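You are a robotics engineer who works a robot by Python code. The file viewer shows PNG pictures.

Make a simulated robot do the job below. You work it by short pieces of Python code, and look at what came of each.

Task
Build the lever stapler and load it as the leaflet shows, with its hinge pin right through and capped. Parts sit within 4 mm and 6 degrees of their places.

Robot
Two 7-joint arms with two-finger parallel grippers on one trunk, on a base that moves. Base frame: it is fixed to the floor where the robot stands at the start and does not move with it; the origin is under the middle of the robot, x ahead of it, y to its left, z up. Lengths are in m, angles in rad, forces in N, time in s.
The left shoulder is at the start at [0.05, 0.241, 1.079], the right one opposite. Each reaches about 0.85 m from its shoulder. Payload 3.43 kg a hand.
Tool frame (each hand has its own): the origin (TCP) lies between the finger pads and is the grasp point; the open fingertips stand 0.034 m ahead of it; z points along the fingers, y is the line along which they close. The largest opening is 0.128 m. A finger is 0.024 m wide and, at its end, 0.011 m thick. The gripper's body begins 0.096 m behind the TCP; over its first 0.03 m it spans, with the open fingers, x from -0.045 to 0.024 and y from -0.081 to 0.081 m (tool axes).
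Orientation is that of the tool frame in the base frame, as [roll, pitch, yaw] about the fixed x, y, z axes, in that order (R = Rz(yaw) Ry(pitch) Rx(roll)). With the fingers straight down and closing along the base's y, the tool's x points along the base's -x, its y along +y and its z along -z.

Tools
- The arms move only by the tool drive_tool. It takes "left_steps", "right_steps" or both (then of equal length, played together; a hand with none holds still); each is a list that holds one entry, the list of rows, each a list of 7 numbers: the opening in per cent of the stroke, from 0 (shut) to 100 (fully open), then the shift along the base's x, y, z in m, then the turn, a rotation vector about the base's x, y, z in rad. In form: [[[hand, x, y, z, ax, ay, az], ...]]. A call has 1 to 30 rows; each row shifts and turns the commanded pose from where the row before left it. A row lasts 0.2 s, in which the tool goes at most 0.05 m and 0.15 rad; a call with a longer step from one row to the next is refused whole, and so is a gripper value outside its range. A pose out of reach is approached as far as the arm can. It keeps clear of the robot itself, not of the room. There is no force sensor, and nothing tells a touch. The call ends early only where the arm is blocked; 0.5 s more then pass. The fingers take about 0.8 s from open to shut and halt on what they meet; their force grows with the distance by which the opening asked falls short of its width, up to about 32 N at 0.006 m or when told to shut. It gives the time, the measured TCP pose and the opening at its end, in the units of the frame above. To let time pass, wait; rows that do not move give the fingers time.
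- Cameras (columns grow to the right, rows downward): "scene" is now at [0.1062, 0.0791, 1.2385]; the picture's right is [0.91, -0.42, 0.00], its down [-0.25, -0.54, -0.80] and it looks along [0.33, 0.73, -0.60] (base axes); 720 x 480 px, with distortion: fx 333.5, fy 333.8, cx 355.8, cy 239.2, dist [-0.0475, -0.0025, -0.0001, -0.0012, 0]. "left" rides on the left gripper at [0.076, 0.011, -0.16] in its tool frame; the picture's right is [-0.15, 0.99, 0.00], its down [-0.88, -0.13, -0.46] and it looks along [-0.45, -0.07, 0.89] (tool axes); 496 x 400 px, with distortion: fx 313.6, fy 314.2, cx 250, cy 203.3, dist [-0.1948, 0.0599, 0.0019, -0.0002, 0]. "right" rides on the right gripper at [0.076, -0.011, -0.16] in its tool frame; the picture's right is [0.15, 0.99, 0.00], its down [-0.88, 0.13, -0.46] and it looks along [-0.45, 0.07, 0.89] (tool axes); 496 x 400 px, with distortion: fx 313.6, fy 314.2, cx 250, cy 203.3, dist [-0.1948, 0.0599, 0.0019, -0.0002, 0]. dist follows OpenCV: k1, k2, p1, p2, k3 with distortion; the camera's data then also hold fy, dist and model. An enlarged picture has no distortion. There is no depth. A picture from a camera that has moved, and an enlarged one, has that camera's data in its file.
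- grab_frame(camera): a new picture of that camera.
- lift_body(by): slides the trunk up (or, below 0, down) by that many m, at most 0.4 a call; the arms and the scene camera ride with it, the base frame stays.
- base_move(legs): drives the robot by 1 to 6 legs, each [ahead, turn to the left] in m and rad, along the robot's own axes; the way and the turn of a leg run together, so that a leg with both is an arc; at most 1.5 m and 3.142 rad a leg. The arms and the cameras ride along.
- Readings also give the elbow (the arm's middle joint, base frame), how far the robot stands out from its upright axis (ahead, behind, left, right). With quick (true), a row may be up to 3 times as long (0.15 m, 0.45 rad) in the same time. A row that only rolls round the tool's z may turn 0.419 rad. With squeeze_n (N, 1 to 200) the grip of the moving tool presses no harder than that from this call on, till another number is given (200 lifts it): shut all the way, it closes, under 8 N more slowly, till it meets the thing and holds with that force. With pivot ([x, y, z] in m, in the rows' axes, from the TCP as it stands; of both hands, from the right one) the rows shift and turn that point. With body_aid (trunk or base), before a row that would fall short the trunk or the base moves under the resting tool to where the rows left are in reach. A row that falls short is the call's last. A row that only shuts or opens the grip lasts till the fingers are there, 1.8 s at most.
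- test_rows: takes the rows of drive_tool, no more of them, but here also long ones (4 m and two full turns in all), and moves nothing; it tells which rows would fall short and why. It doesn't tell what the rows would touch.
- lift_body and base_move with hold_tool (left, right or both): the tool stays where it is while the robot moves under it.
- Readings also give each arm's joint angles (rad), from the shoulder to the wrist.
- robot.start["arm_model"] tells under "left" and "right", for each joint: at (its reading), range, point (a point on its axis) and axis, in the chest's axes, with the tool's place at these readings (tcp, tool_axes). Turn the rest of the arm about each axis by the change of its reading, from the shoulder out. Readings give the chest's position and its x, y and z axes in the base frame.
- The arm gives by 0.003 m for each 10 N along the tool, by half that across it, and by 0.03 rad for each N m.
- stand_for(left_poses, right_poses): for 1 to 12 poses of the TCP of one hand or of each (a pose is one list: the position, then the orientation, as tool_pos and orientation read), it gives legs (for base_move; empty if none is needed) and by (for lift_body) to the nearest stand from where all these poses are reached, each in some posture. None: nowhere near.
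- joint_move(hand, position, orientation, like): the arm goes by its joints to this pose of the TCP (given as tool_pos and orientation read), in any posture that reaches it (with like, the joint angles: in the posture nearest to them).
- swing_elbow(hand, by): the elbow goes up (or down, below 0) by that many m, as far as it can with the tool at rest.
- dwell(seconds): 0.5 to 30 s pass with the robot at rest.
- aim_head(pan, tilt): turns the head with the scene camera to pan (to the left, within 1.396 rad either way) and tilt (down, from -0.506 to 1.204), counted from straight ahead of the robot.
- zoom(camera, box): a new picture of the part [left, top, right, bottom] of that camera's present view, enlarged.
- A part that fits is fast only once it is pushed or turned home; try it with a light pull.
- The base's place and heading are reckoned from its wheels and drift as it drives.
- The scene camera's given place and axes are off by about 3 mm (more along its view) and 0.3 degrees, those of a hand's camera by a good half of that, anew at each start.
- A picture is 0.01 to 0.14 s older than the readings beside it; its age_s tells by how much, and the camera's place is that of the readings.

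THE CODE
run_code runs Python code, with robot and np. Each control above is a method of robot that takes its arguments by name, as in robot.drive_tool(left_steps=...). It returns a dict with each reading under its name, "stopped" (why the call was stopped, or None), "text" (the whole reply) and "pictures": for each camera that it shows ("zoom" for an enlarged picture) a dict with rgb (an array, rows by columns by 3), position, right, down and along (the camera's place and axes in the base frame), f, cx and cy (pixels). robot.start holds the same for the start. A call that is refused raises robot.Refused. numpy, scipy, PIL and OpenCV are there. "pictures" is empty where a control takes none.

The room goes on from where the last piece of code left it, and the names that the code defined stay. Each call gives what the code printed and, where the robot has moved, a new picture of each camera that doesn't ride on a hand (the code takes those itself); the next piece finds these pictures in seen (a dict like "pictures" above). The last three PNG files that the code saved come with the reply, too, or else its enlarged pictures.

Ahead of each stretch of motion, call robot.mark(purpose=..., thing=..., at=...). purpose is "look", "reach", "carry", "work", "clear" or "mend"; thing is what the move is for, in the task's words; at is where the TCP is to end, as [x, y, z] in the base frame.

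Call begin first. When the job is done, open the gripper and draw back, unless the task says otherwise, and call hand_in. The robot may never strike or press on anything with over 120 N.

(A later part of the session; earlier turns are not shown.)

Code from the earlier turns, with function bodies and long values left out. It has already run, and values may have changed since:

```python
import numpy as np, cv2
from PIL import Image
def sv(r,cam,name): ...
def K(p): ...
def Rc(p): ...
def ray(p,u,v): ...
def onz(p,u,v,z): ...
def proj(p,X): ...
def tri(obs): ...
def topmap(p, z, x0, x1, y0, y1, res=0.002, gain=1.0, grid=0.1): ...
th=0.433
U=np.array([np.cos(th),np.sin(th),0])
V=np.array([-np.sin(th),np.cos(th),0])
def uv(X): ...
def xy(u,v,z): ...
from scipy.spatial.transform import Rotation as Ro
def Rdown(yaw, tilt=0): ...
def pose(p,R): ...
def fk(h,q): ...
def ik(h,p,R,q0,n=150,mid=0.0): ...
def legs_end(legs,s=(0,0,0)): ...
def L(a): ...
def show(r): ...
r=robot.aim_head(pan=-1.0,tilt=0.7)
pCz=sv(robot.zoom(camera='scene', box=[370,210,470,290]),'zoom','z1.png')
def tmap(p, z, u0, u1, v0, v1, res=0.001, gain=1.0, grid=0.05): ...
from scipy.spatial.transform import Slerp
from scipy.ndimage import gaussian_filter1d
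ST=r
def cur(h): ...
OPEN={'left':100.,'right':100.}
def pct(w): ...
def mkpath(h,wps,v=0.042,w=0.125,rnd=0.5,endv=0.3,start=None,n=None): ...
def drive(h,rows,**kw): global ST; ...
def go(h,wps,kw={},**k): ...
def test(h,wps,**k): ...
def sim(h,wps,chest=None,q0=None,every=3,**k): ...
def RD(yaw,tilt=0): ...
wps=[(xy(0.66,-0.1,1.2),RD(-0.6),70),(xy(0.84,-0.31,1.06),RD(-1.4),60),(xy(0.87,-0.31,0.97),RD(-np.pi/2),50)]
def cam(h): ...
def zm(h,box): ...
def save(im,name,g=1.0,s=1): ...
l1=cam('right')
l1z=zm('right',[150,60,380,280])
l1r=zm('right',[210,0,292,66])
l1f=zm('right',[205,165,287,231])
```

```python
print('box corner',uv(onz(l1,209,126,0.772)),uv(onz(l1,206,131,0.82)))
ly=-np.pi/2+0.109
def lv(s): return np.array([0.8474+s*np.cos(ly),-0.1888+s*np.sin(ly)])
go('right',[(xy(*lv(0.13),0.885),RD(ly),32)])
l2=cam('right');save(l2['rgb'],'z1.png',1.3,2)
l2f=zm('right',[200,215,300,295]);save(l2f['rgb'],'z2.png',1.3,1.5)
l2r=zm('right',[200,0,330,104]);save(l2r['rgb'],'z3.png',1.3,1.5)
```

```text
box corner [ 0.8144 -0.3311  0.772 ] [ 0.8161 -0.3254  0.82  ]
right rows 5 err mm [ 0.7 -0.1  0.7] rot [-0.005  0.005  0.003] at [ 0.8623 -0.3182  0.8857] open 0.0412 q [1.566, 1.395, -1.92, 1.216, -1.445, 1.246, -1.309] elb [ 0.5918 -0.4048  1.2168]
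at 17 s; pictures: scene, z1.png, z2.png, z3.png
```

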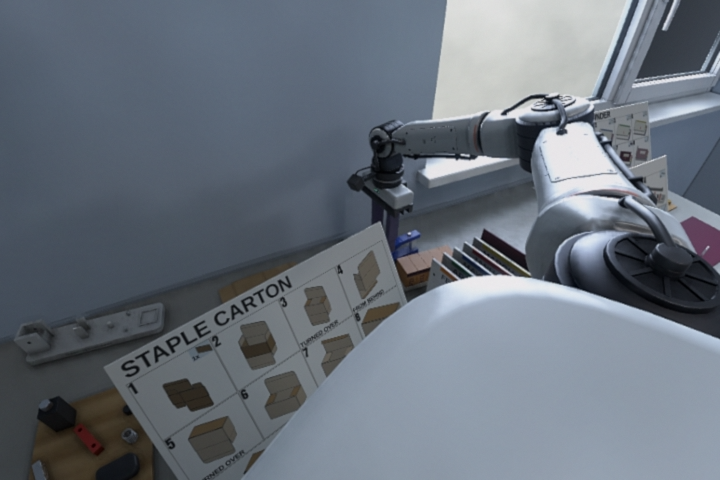

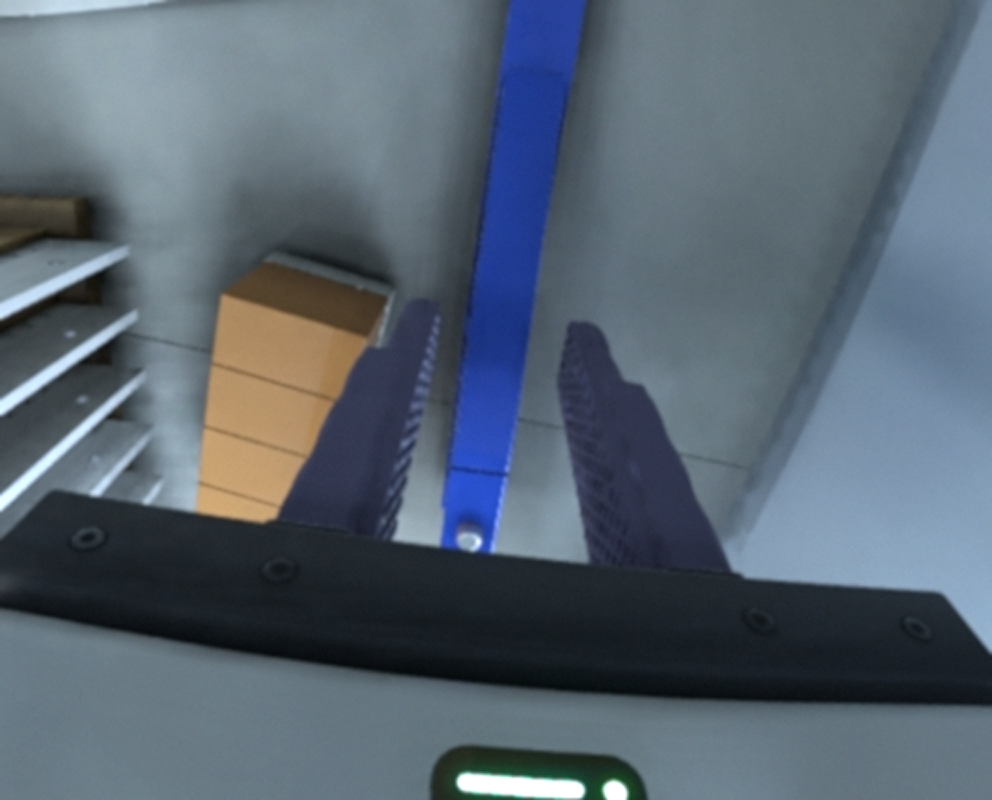

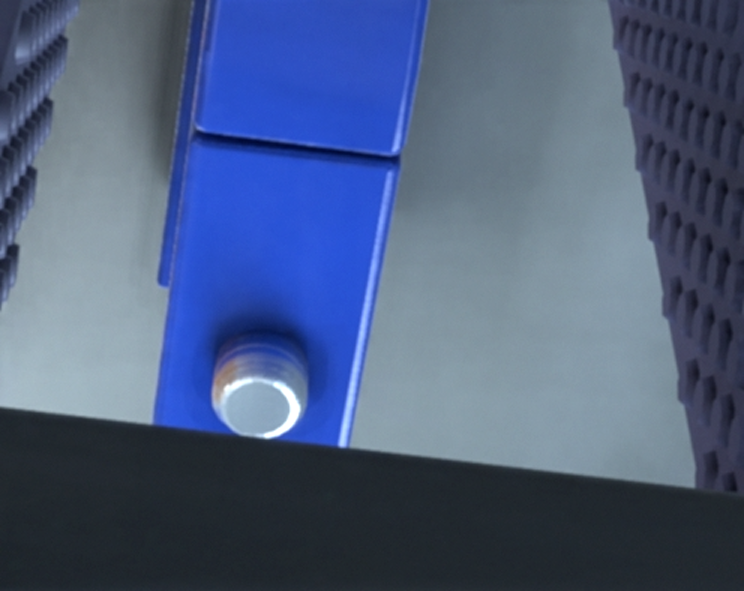

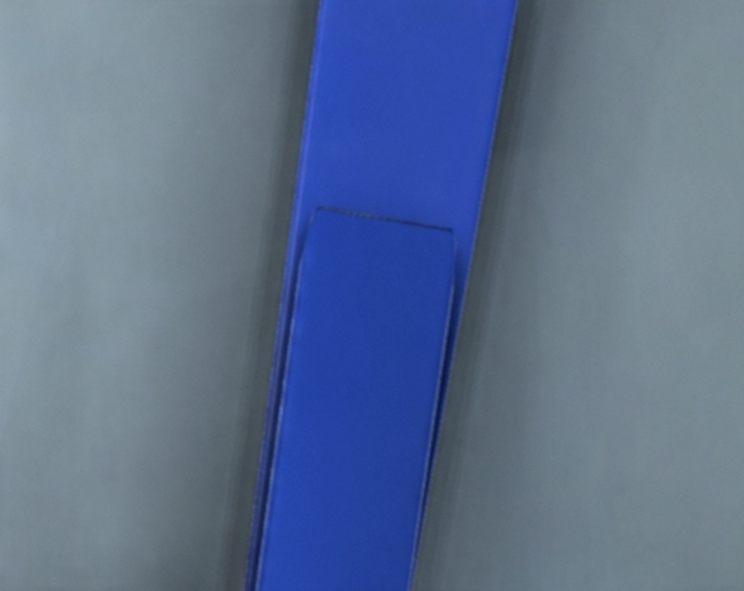

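```python
def T2(obs,s=1.0): 
    X,e=tri([(p,(a+.5)/s-.5,(b+.5)/s-.5) for p,a,b in obs]);return uv(X),[tuple(L(x)) for x in e]
print('peg',T2([(l1f,361,371),(l2f,260,408)],1.5))
print('knL',T2([(l1f,281,141),(l2f,197,131)],1.5))
print('knR',T2([(l1f,452,145),(l2f,397,156)],1.5))
print('stL',T2([(l1r,290,430),(l2r,317,208)],1.5))
print('stR',T2([(l1r,430,433),(l2r,453,230)],1.5))
print('tray',T2([(l1,418,252),(l2,396,289)],2),T2([(l1,337,237),(l2,276,252)],2))
p,R=cur('right');print('cam in tool',R.T@(l2['position']-p));print(np.round(Rc(l2)@R,4))
ff=zm('right',[190,135,320,239])
def overlay(pic,pts,s=2,g=1.5,lines=[],col=(255,255,0)):
    im=cv2.resize(np.clip(pic['rgb']*float(g),0,255).astype(np.uint8),None,fx=s,fy=s,interpolation=cv2.INTER_CUBIC)
    if len(pts):
        for a in (proj(pic,pts)+.5)*s-.5:
            if np.all(np.abs(a)<1e4): cv2.drawMarker(im,tuple(int(round(x)) for x in a),(255,0,0),cv2.MARKER_CROSS,9,1)
    for ln in lines:
        ln=np.array(ln,float)
        if np.min((ln-pic['position'])@pic['along'])<0.02: continue
        a=np.clip((proj(pic,ln)+.5)*s-.5,-1e4,1e4);cv2.polylines(im,[np.round(a*16).astype(np.int32)],False,col,1,cv2.LINE_AA,4)
    return im
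w=ST['right_opening']/2
save(overlay(ff,[p+R@np.array([sx*0.012,sy*w,0.034]) for sx in(-1,1) for sy in (-1,1)],g=2),'z1.png')
```

```text
peg (array([ 0.8707, -0.3932,  0.8614]), [(0.3, -0.0), (-0.1, -0.0)])
knL (array([ 0.8572, -0.3669,  0.8539]), [(1.7, -0.2), (-1.8, 0.0)])
knR (array([ 0.8777, -0.3646,  0.8537]), [(-0.4, 0.2), (0.8, -0.2)])
stL (array([ 0.8424, -0.2298,  0.7866]), [(3.2, 2.3), (-2.5, -2.7)])
stR (array([ 0.8625, -0.2275,  0.7939]), [(2.4, 3.5), (-1.5, -3.9)])
tray (array([ 0.8192, -0.3218,  0.8084]), [(1.5, 0.2), (-2.1, -0.5)]) (array([ 0.7654, -0.3238,  0.7896]), [(0.4, 0.4), (-0.5, -0.6)])
cam in tool [ 0.07623833 -0.01040534 -0.15995054]
[[ 1.452e-01  9.894e-01  6.000e-04]
 [-8.804e-01  1.294e-01 -4.562e-01]
 [-4.514e-01  6.570e-02  8.899e-01]]
at 17 s; pictures: z1.png
```

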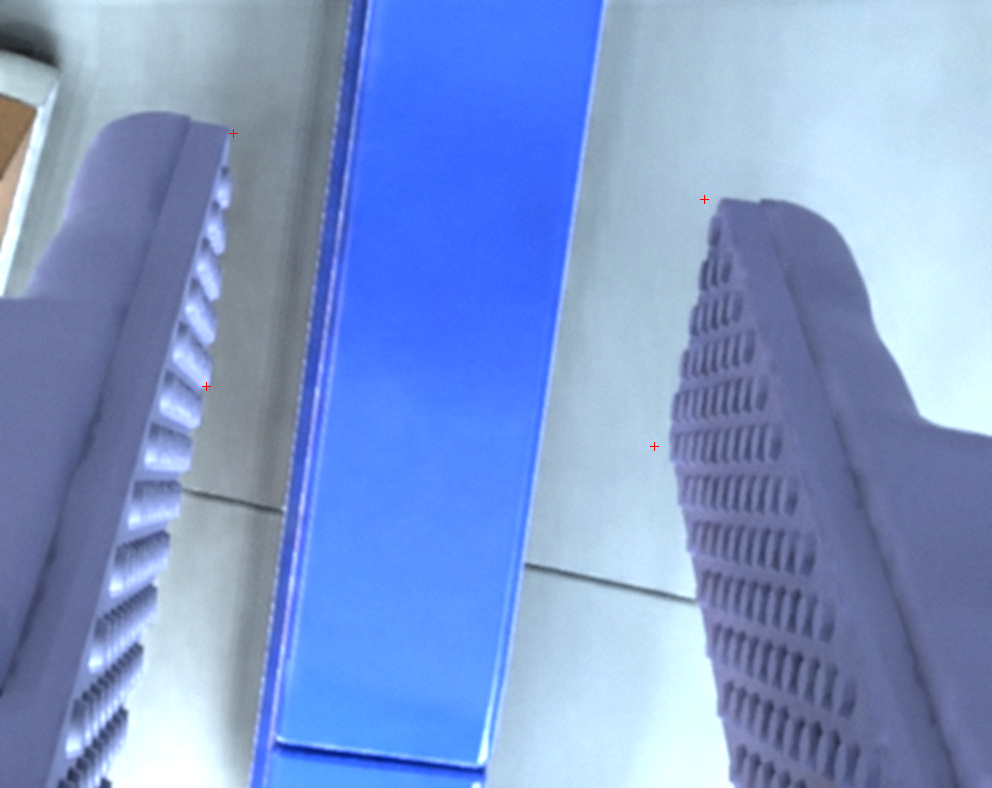

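```python
for z in [0.83,0.84,0.85,0.86]:
    a=onz(l1f,281/1.5,141/1.5,z);b=onz(l1f,452/1.5,145/1.5,z);c=onz(l2f,197/1.5,131/1.5,z);d=onz(l2f,397/1.5,156/1.5,z)
    print(z,np.round([np.linalg.norm(a-b),np.linalg.norm(c-d)],5),uv((a+b)/2),uv((c+d)/2))
for z in [0.76,0.77,0.78,0.79]:
    print(z,uv(onz(l1f,470/1.5,43/1.5,z)),uv(onz(l1f,740/1.5,71/1.5,z)),'|',uv(onz(ff,528/2,564/2,z)),uv(onz(ff,695/2,601/2,z)))
for pp in [l1,l1z,l1f,l1r,l2,l2f,ff]: print(uv(pp['position']),uv(pp['along']),pp['f'],pp['cx'],pp['cy'])
r=robot.grab_frame(camera='right');print(r.keys())
```

```text
0.83 [0.02259 0.02274] [ 0.8686 -0.3758  0.83  ] [ 0.8705 -0.381   0.83  ]
0.84 [0.02192 0.02169] [ 0.8681 -0.3716  0.84  ] [ 0.8693 -0.3746  0.84  ]
0.85 [0.02126 0.02063] [ 0.8676 -0.3674  0.85  ] [ 0.868  -0.3682  0.85  ]
0.86 [0.0206  0.01957] [ 0.8671 -0.3632  0.86  ] [ 0.8668 -0.3618  0.86  ]
0.76 [ 0.8857 -0.3862  0.76  ] [ 0.9284 -0.3846  0.76  ] | [ 0.8913 -0.3901  0.76  ] [ 0.9154 -0.3897  0.76  ]
0.77 [ 0.8849 -0.3824  0.77  ] [ 0.9266 -0.3809  0.77  ] | [ 0.8896 -0.3849  0.77  ] [ 0.9129 -0.3845  0.77  ]
0.78 [ 0.884  -0.3787  0.78  ] [ 0.9247 -0.3772  0.78  ] | [ 0.888  -0.3797  0.78  ] [ 0.9104 -0.3794  0.78  ]
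0.79 [ 0.8832 -0.3749  0.79  ] [ 0.9228 -0.3735  0.79  ] | [ 0.8863 -0.3746  0.79  ] [ 0.9079 -0.3742  0.79  ]
[ 0.8518 -0.2321  1.1708] [ 0.0694 -0.4502 -0.8903] 313.6 250.0 203.3
[ 0.8518 -0.2321  1.1708] [ 0.0694 -0.4502 -0.8903] 525.6 219.3 260.1
[ 0.8518 -0.2321  1.1708] [ 0.0694 -0.4502 -0.8903] 1863.7 272.1 229.1
[ 0.8518 -0.2321  1.1708] [ 0.0694 -0.4502 -0.8903] 1540.1 242.3 1095.4
[ 0.8442 -0.2428  1.0454] [ 0.1113 -0.4453 -0.8884] 313.6 250.0 203.3
[ 0.8442 -0.2428  1.0454] [ 0.1113 -0.4453 -0.8884] 1512.5 247.9 -56.5
[ 0.8442 -0.2428  1.0454] [ 0.1113 -0.4453 -0.8884] 1169.8 228.5 259.8
dict_keys(['stopped', 'text', 'taken', 'pictures'])
at 17 s; pictures: none, as the robot has not moved
```

```python
A=(onz(l2r,317/1.5,208/1.5,0.794)+onz(l2r,453/1.5,230/1.5,0.794))/2
B=(onz(l2f,197/1.5,131/1.5,0.836)+onz(l2f,397/1.5,156/1.5,0.836))/2
d=B-A;ly=np.arctan2(d@V,d@U);print(uv(A),uv(B),ly+np.pi/2)
d[2]=0;d/=np.linalg.norm(d);G=A+d*0.09;G[2]=0.833;print(uv(G))
go('right',[(G,RD(ly),30)],v=0.025)
def grip(h,o,**kw):
    drive(h,[[float(o),0,0,0,0,0,0]],**kw);print('opening',ST[h+'_opening'],uv(ST[h+'_tool_pos']),ST[h+'_orientation'])
l3=cam('right');save(l3['rgb'],'z1.png',1.3,2)
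```

```text
[ 0.8531 -0.2294  0.794 ] [ 0.8697 -0.3771  0.836 ] 0.11203051675713849
[ 0.8632 -0.3188  0.833 ]
right rows 4 err mm [ 0.3 -0.7  0.2] rot [-0.002  0.    -0.002] at [ 0.8634 -0.3195  0.8332] open 0.0389 q [1.424, 1.328, -1.943, 1.131, -1.368, 1.093, -1.353] elb [ 0.6026 -0.3875  1.2049]
at 19 s; pictures: scene, z1.png
```

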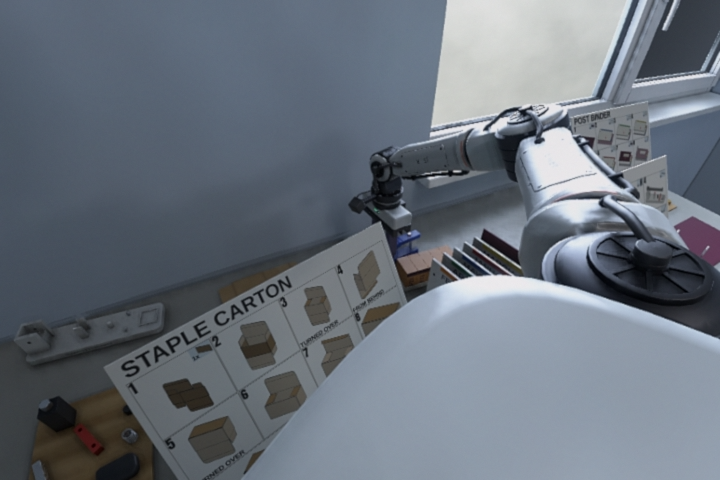

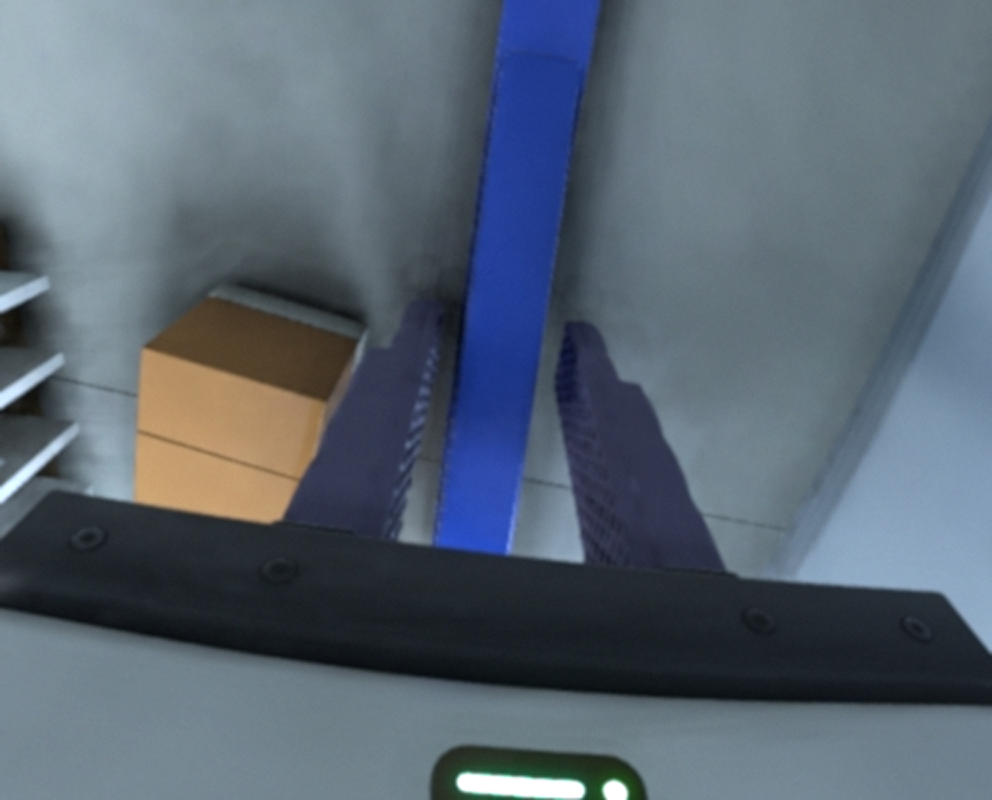

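```python
grip('right',0)
lev_grasp=cur('right')
l4=cam('right');l4r=zm('right',[200,0,330,104]);l4m=zm('right',[190,135,320,239]);save(l4['rgb'],'z1.png',1.3,2);save(l4m['rgb'],'z2.png',1.5,2)
def rb(x,y,z):
    X,Y,h=ST['robot x, y, heading'];return np.array([X+x*np.cos(h)-y*np.sin(h),Y+x*np.sin(h)+y*np.cos(h),z])
p,R=cur('right')
wps=[(p+[0,0,0.08],R,None,0.03),(p+[0,0,0.2],R),(xy(0.83,-0.29,1.16),RD(-1.3)),(rb(0.33,-0.33,1.21),RD(0.0))]
sim('right',wps);test('right',wps)
```

```text
opening 0.0254 [ 0.8633 -0.3194  0.8333] [-3.141, 0.002, 2.114]
3 tcp [ 0.86 -0.32  0.91] elb [ 0.59 -0.41  1.22] wr [ 0.86 -0.32  1.15] [ 1.61  1.42 -1.88  1.25 -1.48  1.32 -1.3 ] e0.000
6 tcp [ 0.86 -0.32  1.03] elb [ 0.58 -0.42  1.24] wr [ 0.86 -0.32  1.27] [ 1.84  1.45 -1.74  1.29 -1.57  1.67 -1.28] e0.000
9 tcp [ 0.83 -0.29  1.14] elb [ 0.58 -0.41  1.26] wr [ 0.83 -0.29  1.38] [ 2.16  1.4  -1.76  1.35 -1.56  1.98 -1.32] e0.000
12 tcp [ 0.79 -0.25  1.17] elb [ 0.57 -0.42  1.29] wr [ 0.79 -0.25  1.41] [ 2.65  1.37 -2.23  1.57 -1.38  1.97 -1.43] e0.000
15 tcp [ 0.74 -0.2   1.19] elb [ 0.57 -0.41  1.3 ] wr [ 0.74 -0.2   1.42] [ 2.72  1.33 -2.24  1.76 -1.24  1.97 -1.55] e0.000
18 tcp [ 0.69 -0.15  1.2 ] elb [ 0.57 -0.4   1.32] wr [ 0.69 -0.15  1.44] [ 2.71  1.24 -2.18  1.91 -1.09  1.92 -1.69] e0.000
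21 tcp [ 0.65 -0.11  1.21] elb [ 0.58 -0.38  1.35] wr [ 0.65 -0.11  1.45] [ 2.7   1.16 -2.12  1.97 -0.99  1.88 -1.79] e0.000
21 every row is in reach
at 19 s; pictures: scene, z1.png, z2.png
```

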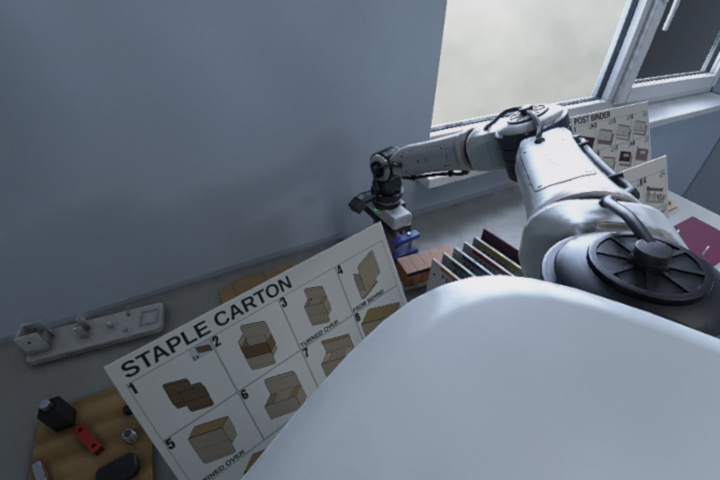

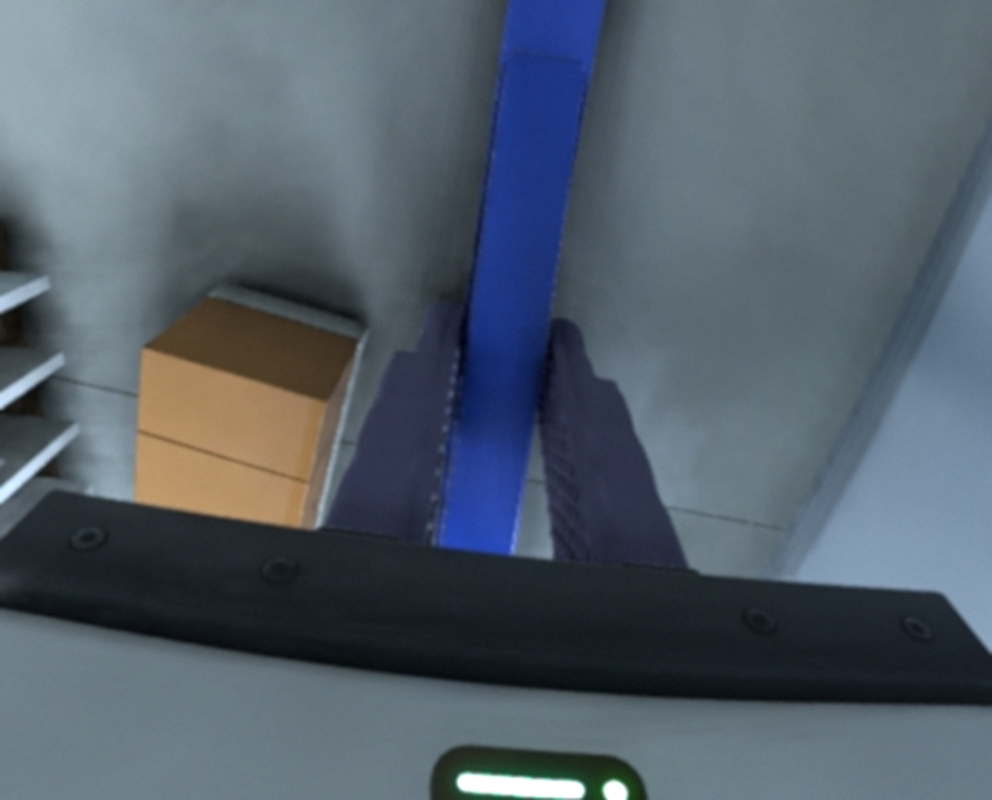

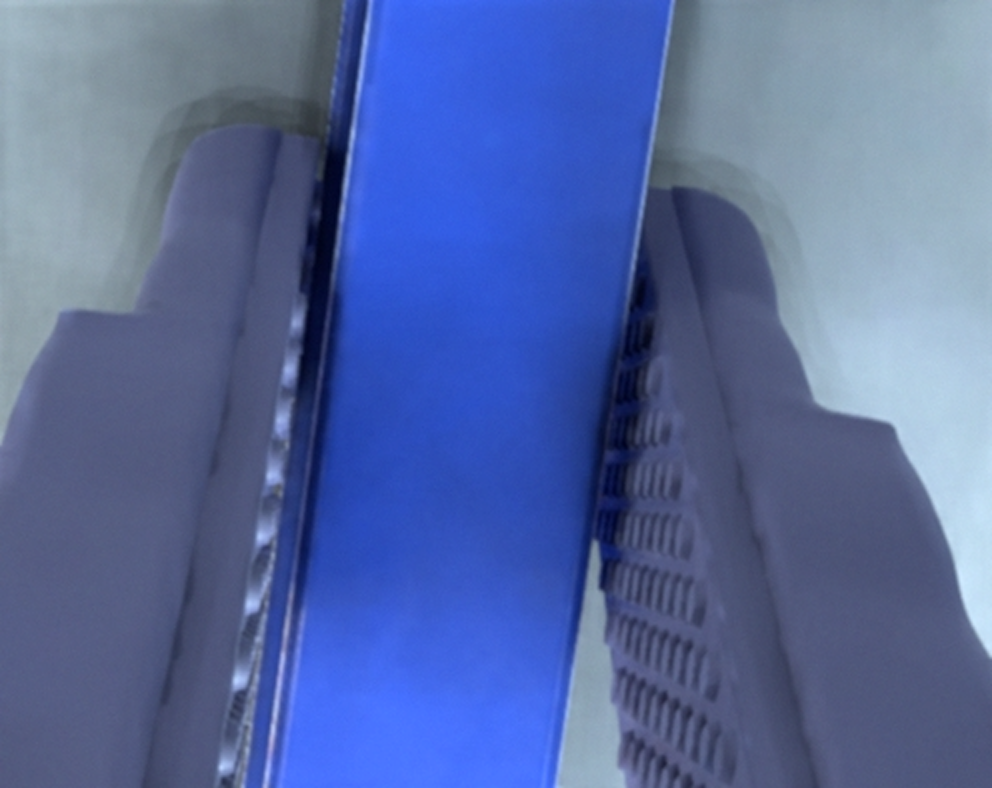

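```python
save(l4r['rgb'],'z1.png',1.5,2)
def edges(pic,row,ch=lambda a:a[...,2]-a[...,0]):
    a=ch(pic['rgb'].astype(float))[row-3:row+4].mean(0);t=(np.percentile(a,15)+a.max())/2
    i=np.where(a>t)[0];i0,i1=i[0],i[-1]
    return i0-(a[i0]-t)/(a[i0]-a[i0-1]),i1+(a[i1]-t)/(a[i1]-a[i1+1])
for pic,rows in [(l1r,[100,180,250]),(l2r,[30,80,120]),(l4r,[20,50,80])]:
    for row in rows:
        a,b=edges(pic,row)
        out=[]
        for z in [0.79,0.80,0.81]:
            A_=onz(pic,a,row,z);B_=onz(pic,b,row,z);n=RD(ly)[:,1];out.append(round(abs((A_-B_)@n),5))
        print(row,round(a,1),round(b,1),out)
q=zm('scene',[375,195,445,265]);save(q['rgb'],'z2.png',1.4,1.5)
```

```text
100 181.6 310.4 [np.float64(0.02687), np.float64(0.02616), np.float64(0.02545)]
180 180.2 306.7 [np.float64(0.02694), np.float64(0.02623), np.float64(0.02552)]
250 179.5 303.4 [np.float64(0.02685), np.float64(0.02614), np.float64(0.02544)]
30 209.3 338.7 [np.float64(0.02719), np.float64(0.02613), np.float64(0.02506)]
80 202.7 329.8 [np.float64(0.02723), np.float64(0.02616), np.float64(0.0251)]
120 197.6 322.4 [np.float64(0.02717), np.float64(0.02611), np.float64(0.02504)]
20 207.6 373.9 [np.float64(0.02776), np.float64(0.02639), np.float64(0.02503)]
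50 203.8 368.1 [np.float64(0.02773), np.float64(0.02636), np.float64(0.025)]
80 199.8 362.2 [np.float64(0.02773), np.float64(0.02637), np.float64(0.02501)]
at 19 s; pictures: z1.png, z2.png
```

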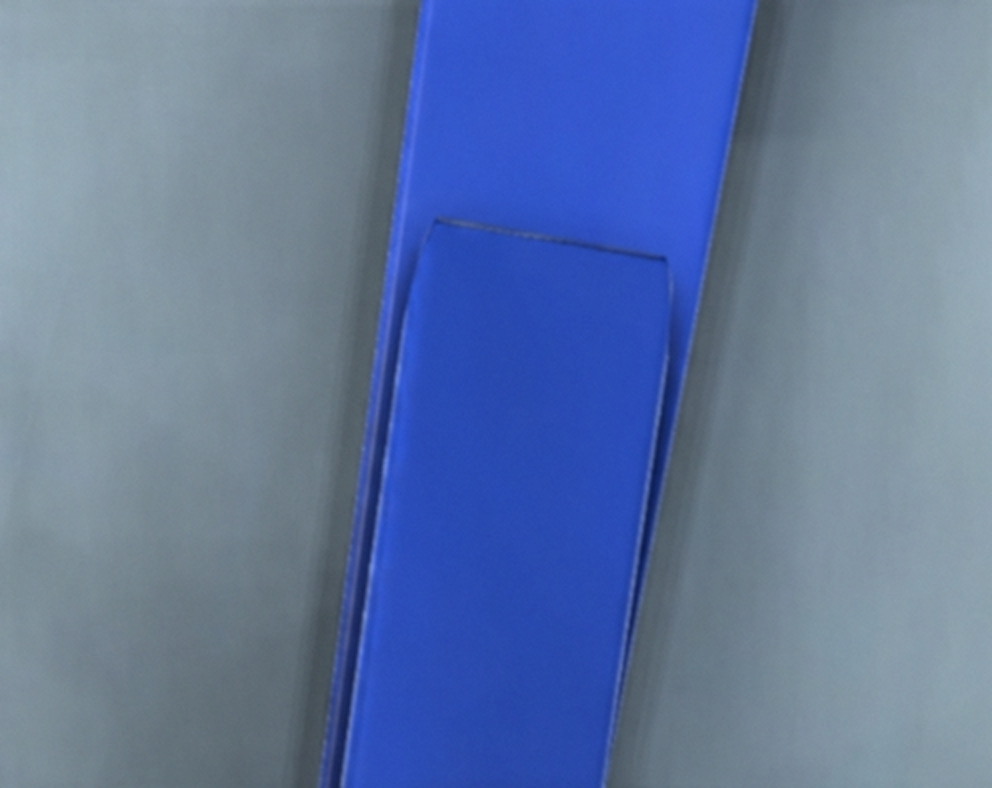

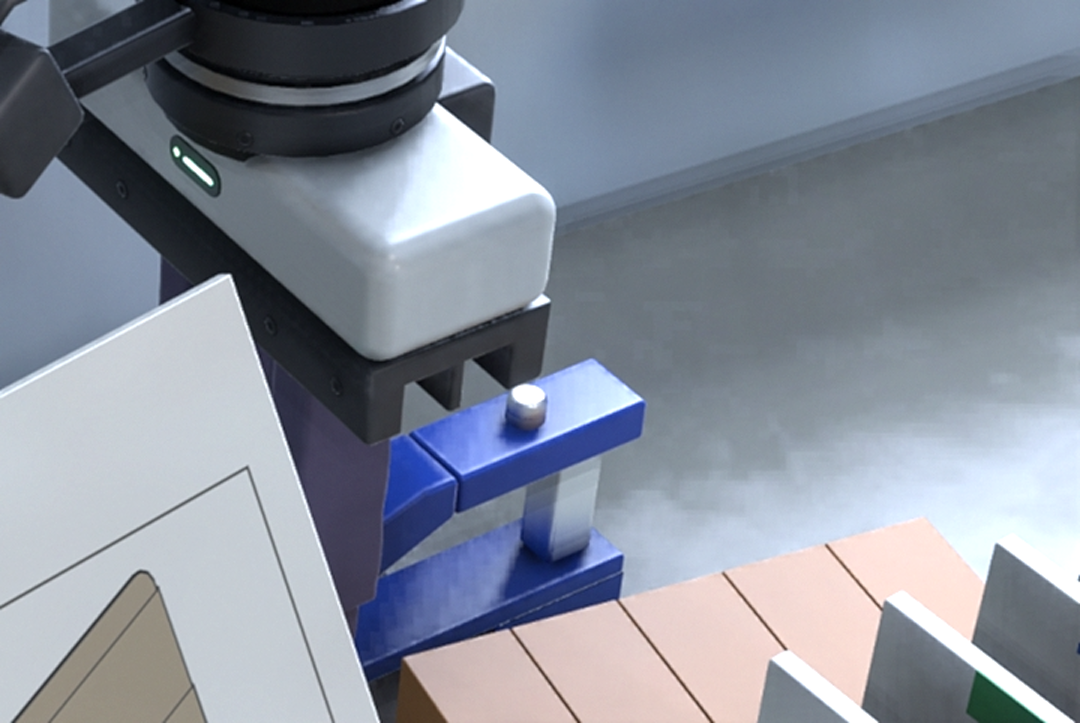

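```python
robot.mark(purpose='carry',thing='lever',at=L(rb(0.33,-0.33,1.2)))
p,R=cur('right')
go('right',[(p+[0,0,0.05],R,None,0.025),(p+[0,0,0.19],R),(xy(0.83,-0.29,1.15),RD(-1.3)),(rb(0.33,-0.33,1.2),RD(0.0))])
l5=cam('right');l5r=zm('right',[200,0,330,104]);save(l5['rgb'],'z1.png',1.3,2);save(l5r['rgb'],'z2.png',1.5,2)
print([edges(l5r,row) for row in [20,50,80]])
```

```text
right rows 21 err mm [-1.  -0.1 -0.1] rot [-0.     0.002  0.01 ] at [ 0.6524 -0.1121  1.1999] open 0.0254 q [2.449, 1.216, -1.845, 2.0, -1.051, 1.944, -1.74] elb [ 0.5904 -0.3812  1.3179]
[(np.float64(207.26470588235293), np.float64(370.56626506024094)), (np.float64(203.31066176470588), np.float64(364.9817073170732)), (np.float64(199.3244680851064), np.float64(359.18125))]
at 24 s; pictures: scene, z1.png, z2.png
```

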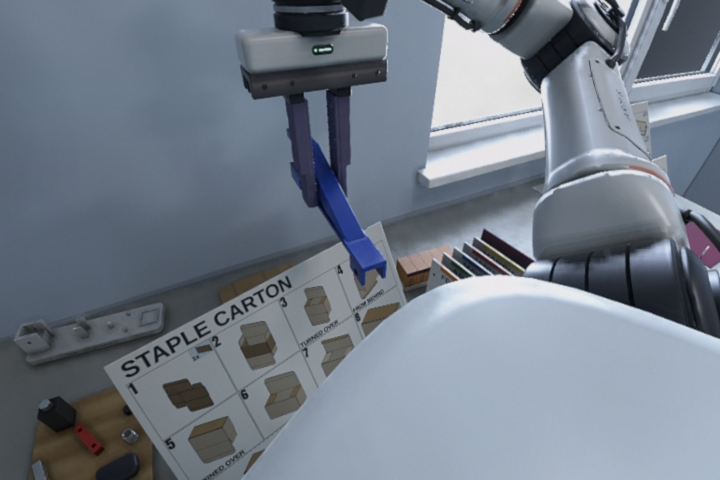

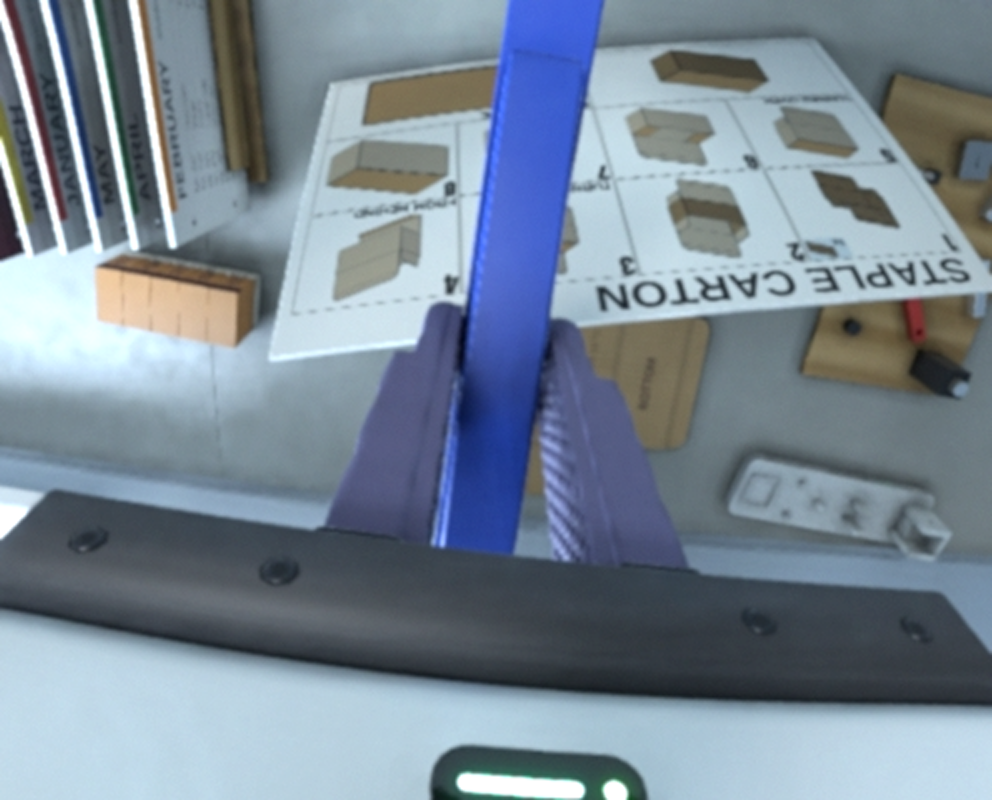

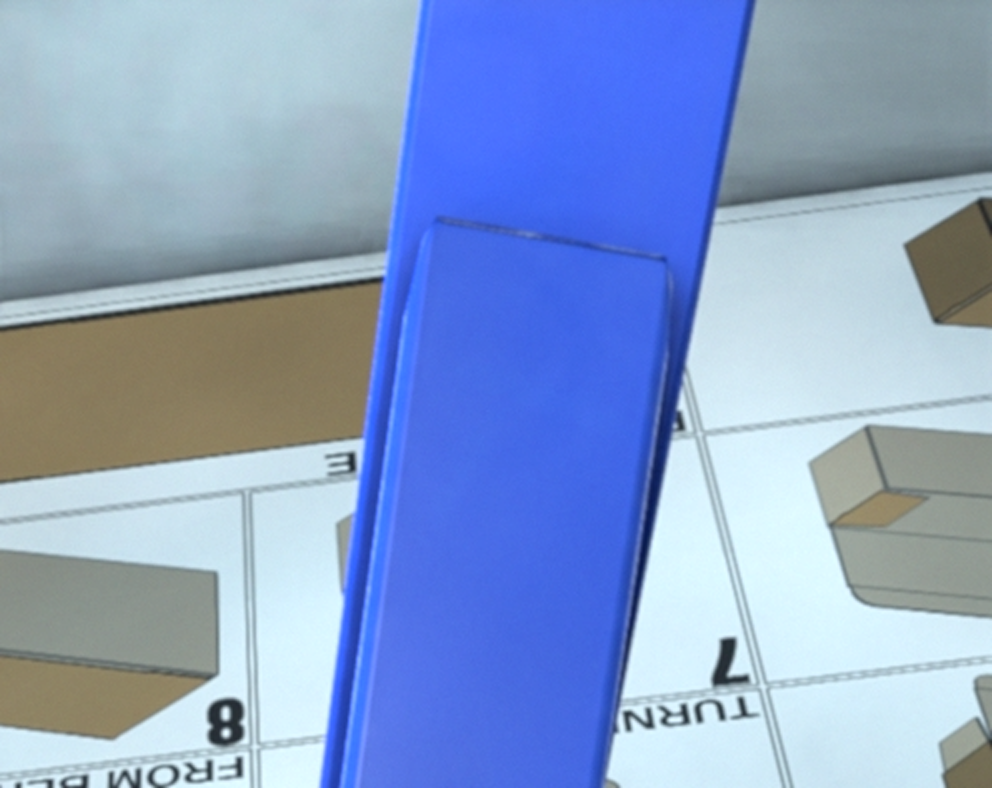

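```python
lev_pose5=cur('right')
lh=zm('scene',[325,225,415,295]);save(lh['rgb'],'z1.png',1.6,1.5)
lh2=zm('scene',[270,120,400,300]);save(lh2['rgb'],'z2.png',1.6,1.5)
bz=zm('right',[355,205,485,300]);save(bz['rgb'],'z3.png',1.6,2)
pCb1=zm('scene',[5,305,95,370]);pCb2=zm('scene',[80,290,170,355])
```

```text
at 24 s; pictures: z1.png, z2.png, z3.png
```

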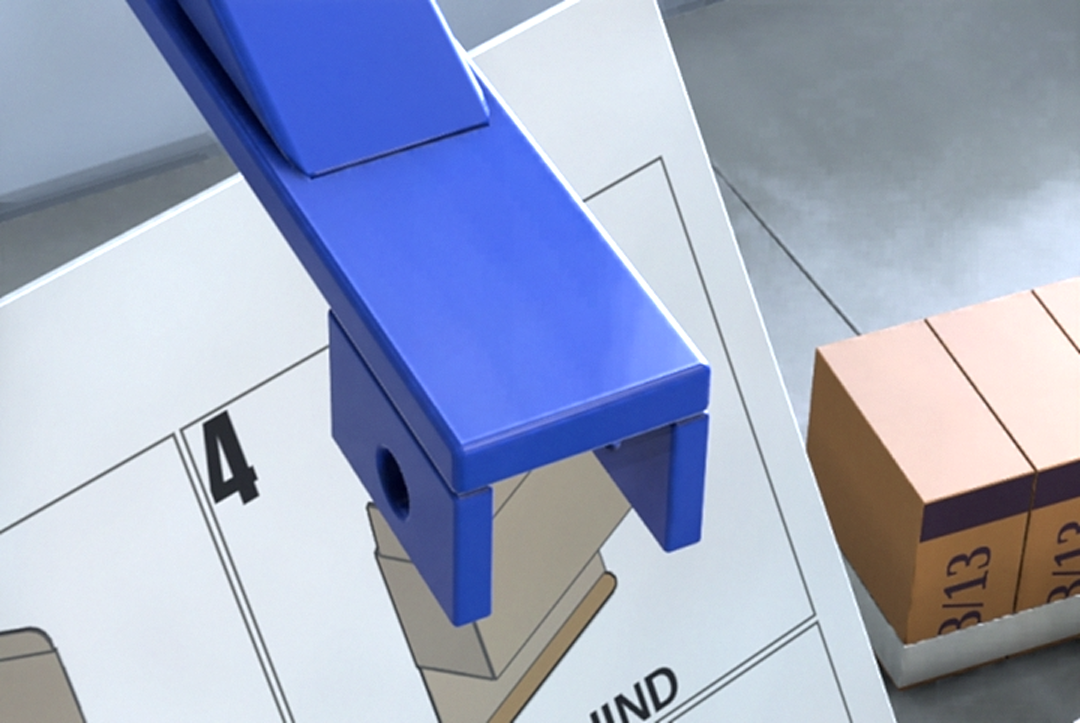

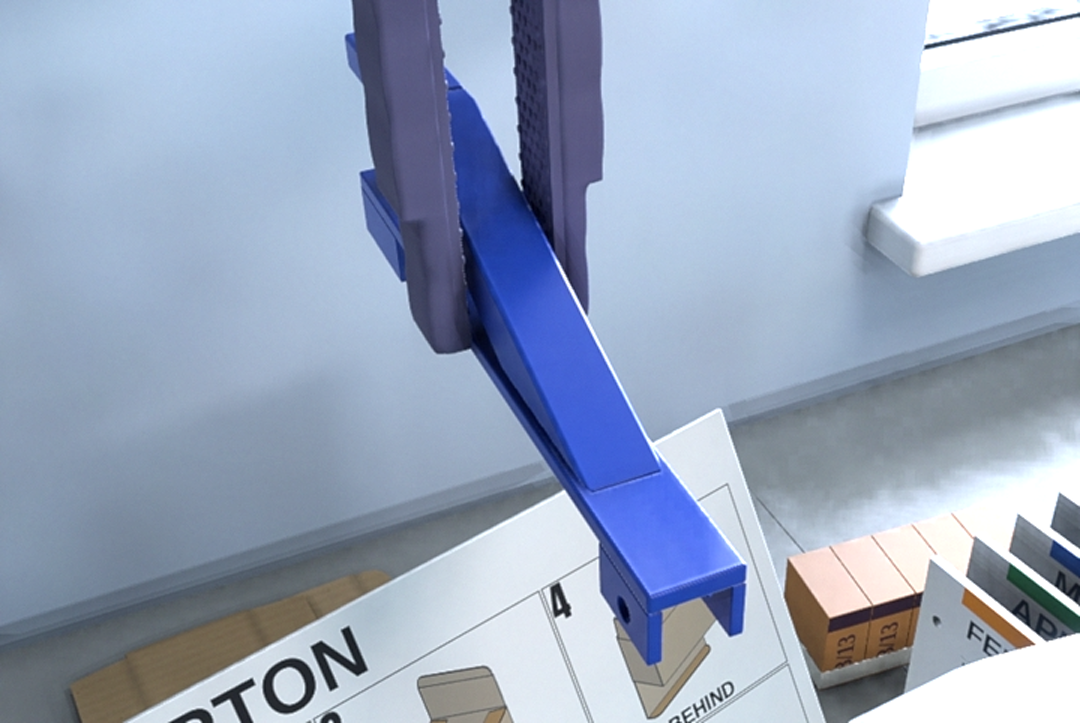

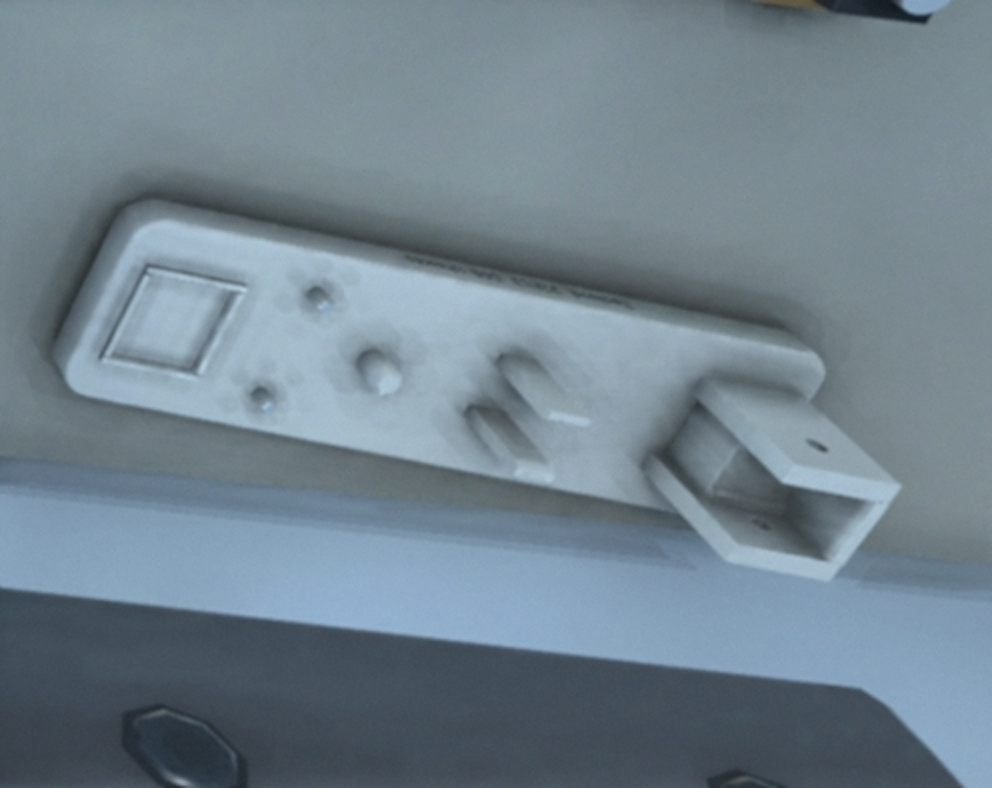

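```python
legs=[[0.0,1.1],[0.29,0.0],[0.105,-1.673]]
x,y,h=legs_end(legs,ST['robot x, y, heading']);print(uv([x,y,0]),h-th)
robot.mark(purpose='reach',thing='stapler base',at=L(xy(0.93,0.35,0.83)))
ST=robot.base_move(legs=legs);show(ST)
ST=robot.aim_head(pan=0.1,tilt=0.95)
```

```text
[0.23   0.3441 0.    ] -1.6653345369377348e-16
left uv [0.5832 0.7488 1.1967] rpy [3.14, 0.0, -2.716] open 0.1279 q [-0.061, 2.138, 0.335, 1.801, 2.183, -1.663, 0.375] elb [0.3024 0.8429 1.3934]
right uv [0.5475 0.0126 1.1997] rpy [3.142, -0.004, 3.003] open 0.0254 q [2.489, 1.21, -1.892, 1.995, -1.045, 1.932, -1.747] elb [ 0.3494 -0.1791  1.3194]
t 32.9 robot [0.2212 0.3433 0.    ] -0.01 chest [0.0527, 0.4065, 1.2233] head [-1.0, 0.7] out [0.407, 0.28, 0.571, 0.591] stopped None
at 35 s; pictures: scene
```

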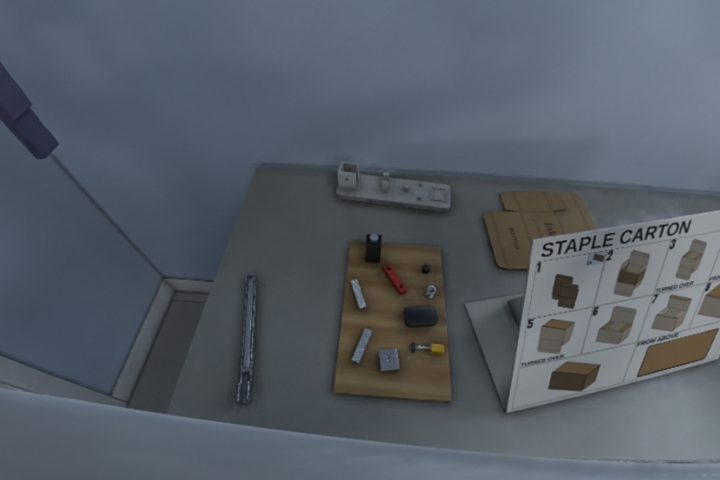

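```python
pD=seen['scene']
pDb=zm('scene',[330,145,460,225]);save(pDb['rgb'],'z1.png',1.8,1.5)
pDp=zm('scene',[300,225,480,405])
pDp1=zm('scene',[340,225,455,305]);pDp2=zm('scene',[340,300,455,380])
save(np.vstack([pDp1['rgb'],pDp2['rgb']]),'z2.png',1.8,1.3)
save(tmap(pD,0.778,0.38,1.05,0.1,0.7,res=0.0007,gain=1.8),'z3.png')
pD_L=cam('left');pD_R=cam('right')
print(uv(pD['position']))
```

```text
[0.3613 0.3521 1.3585]
at 35 s; pictures: z1.png, z2.png, z3.png
```

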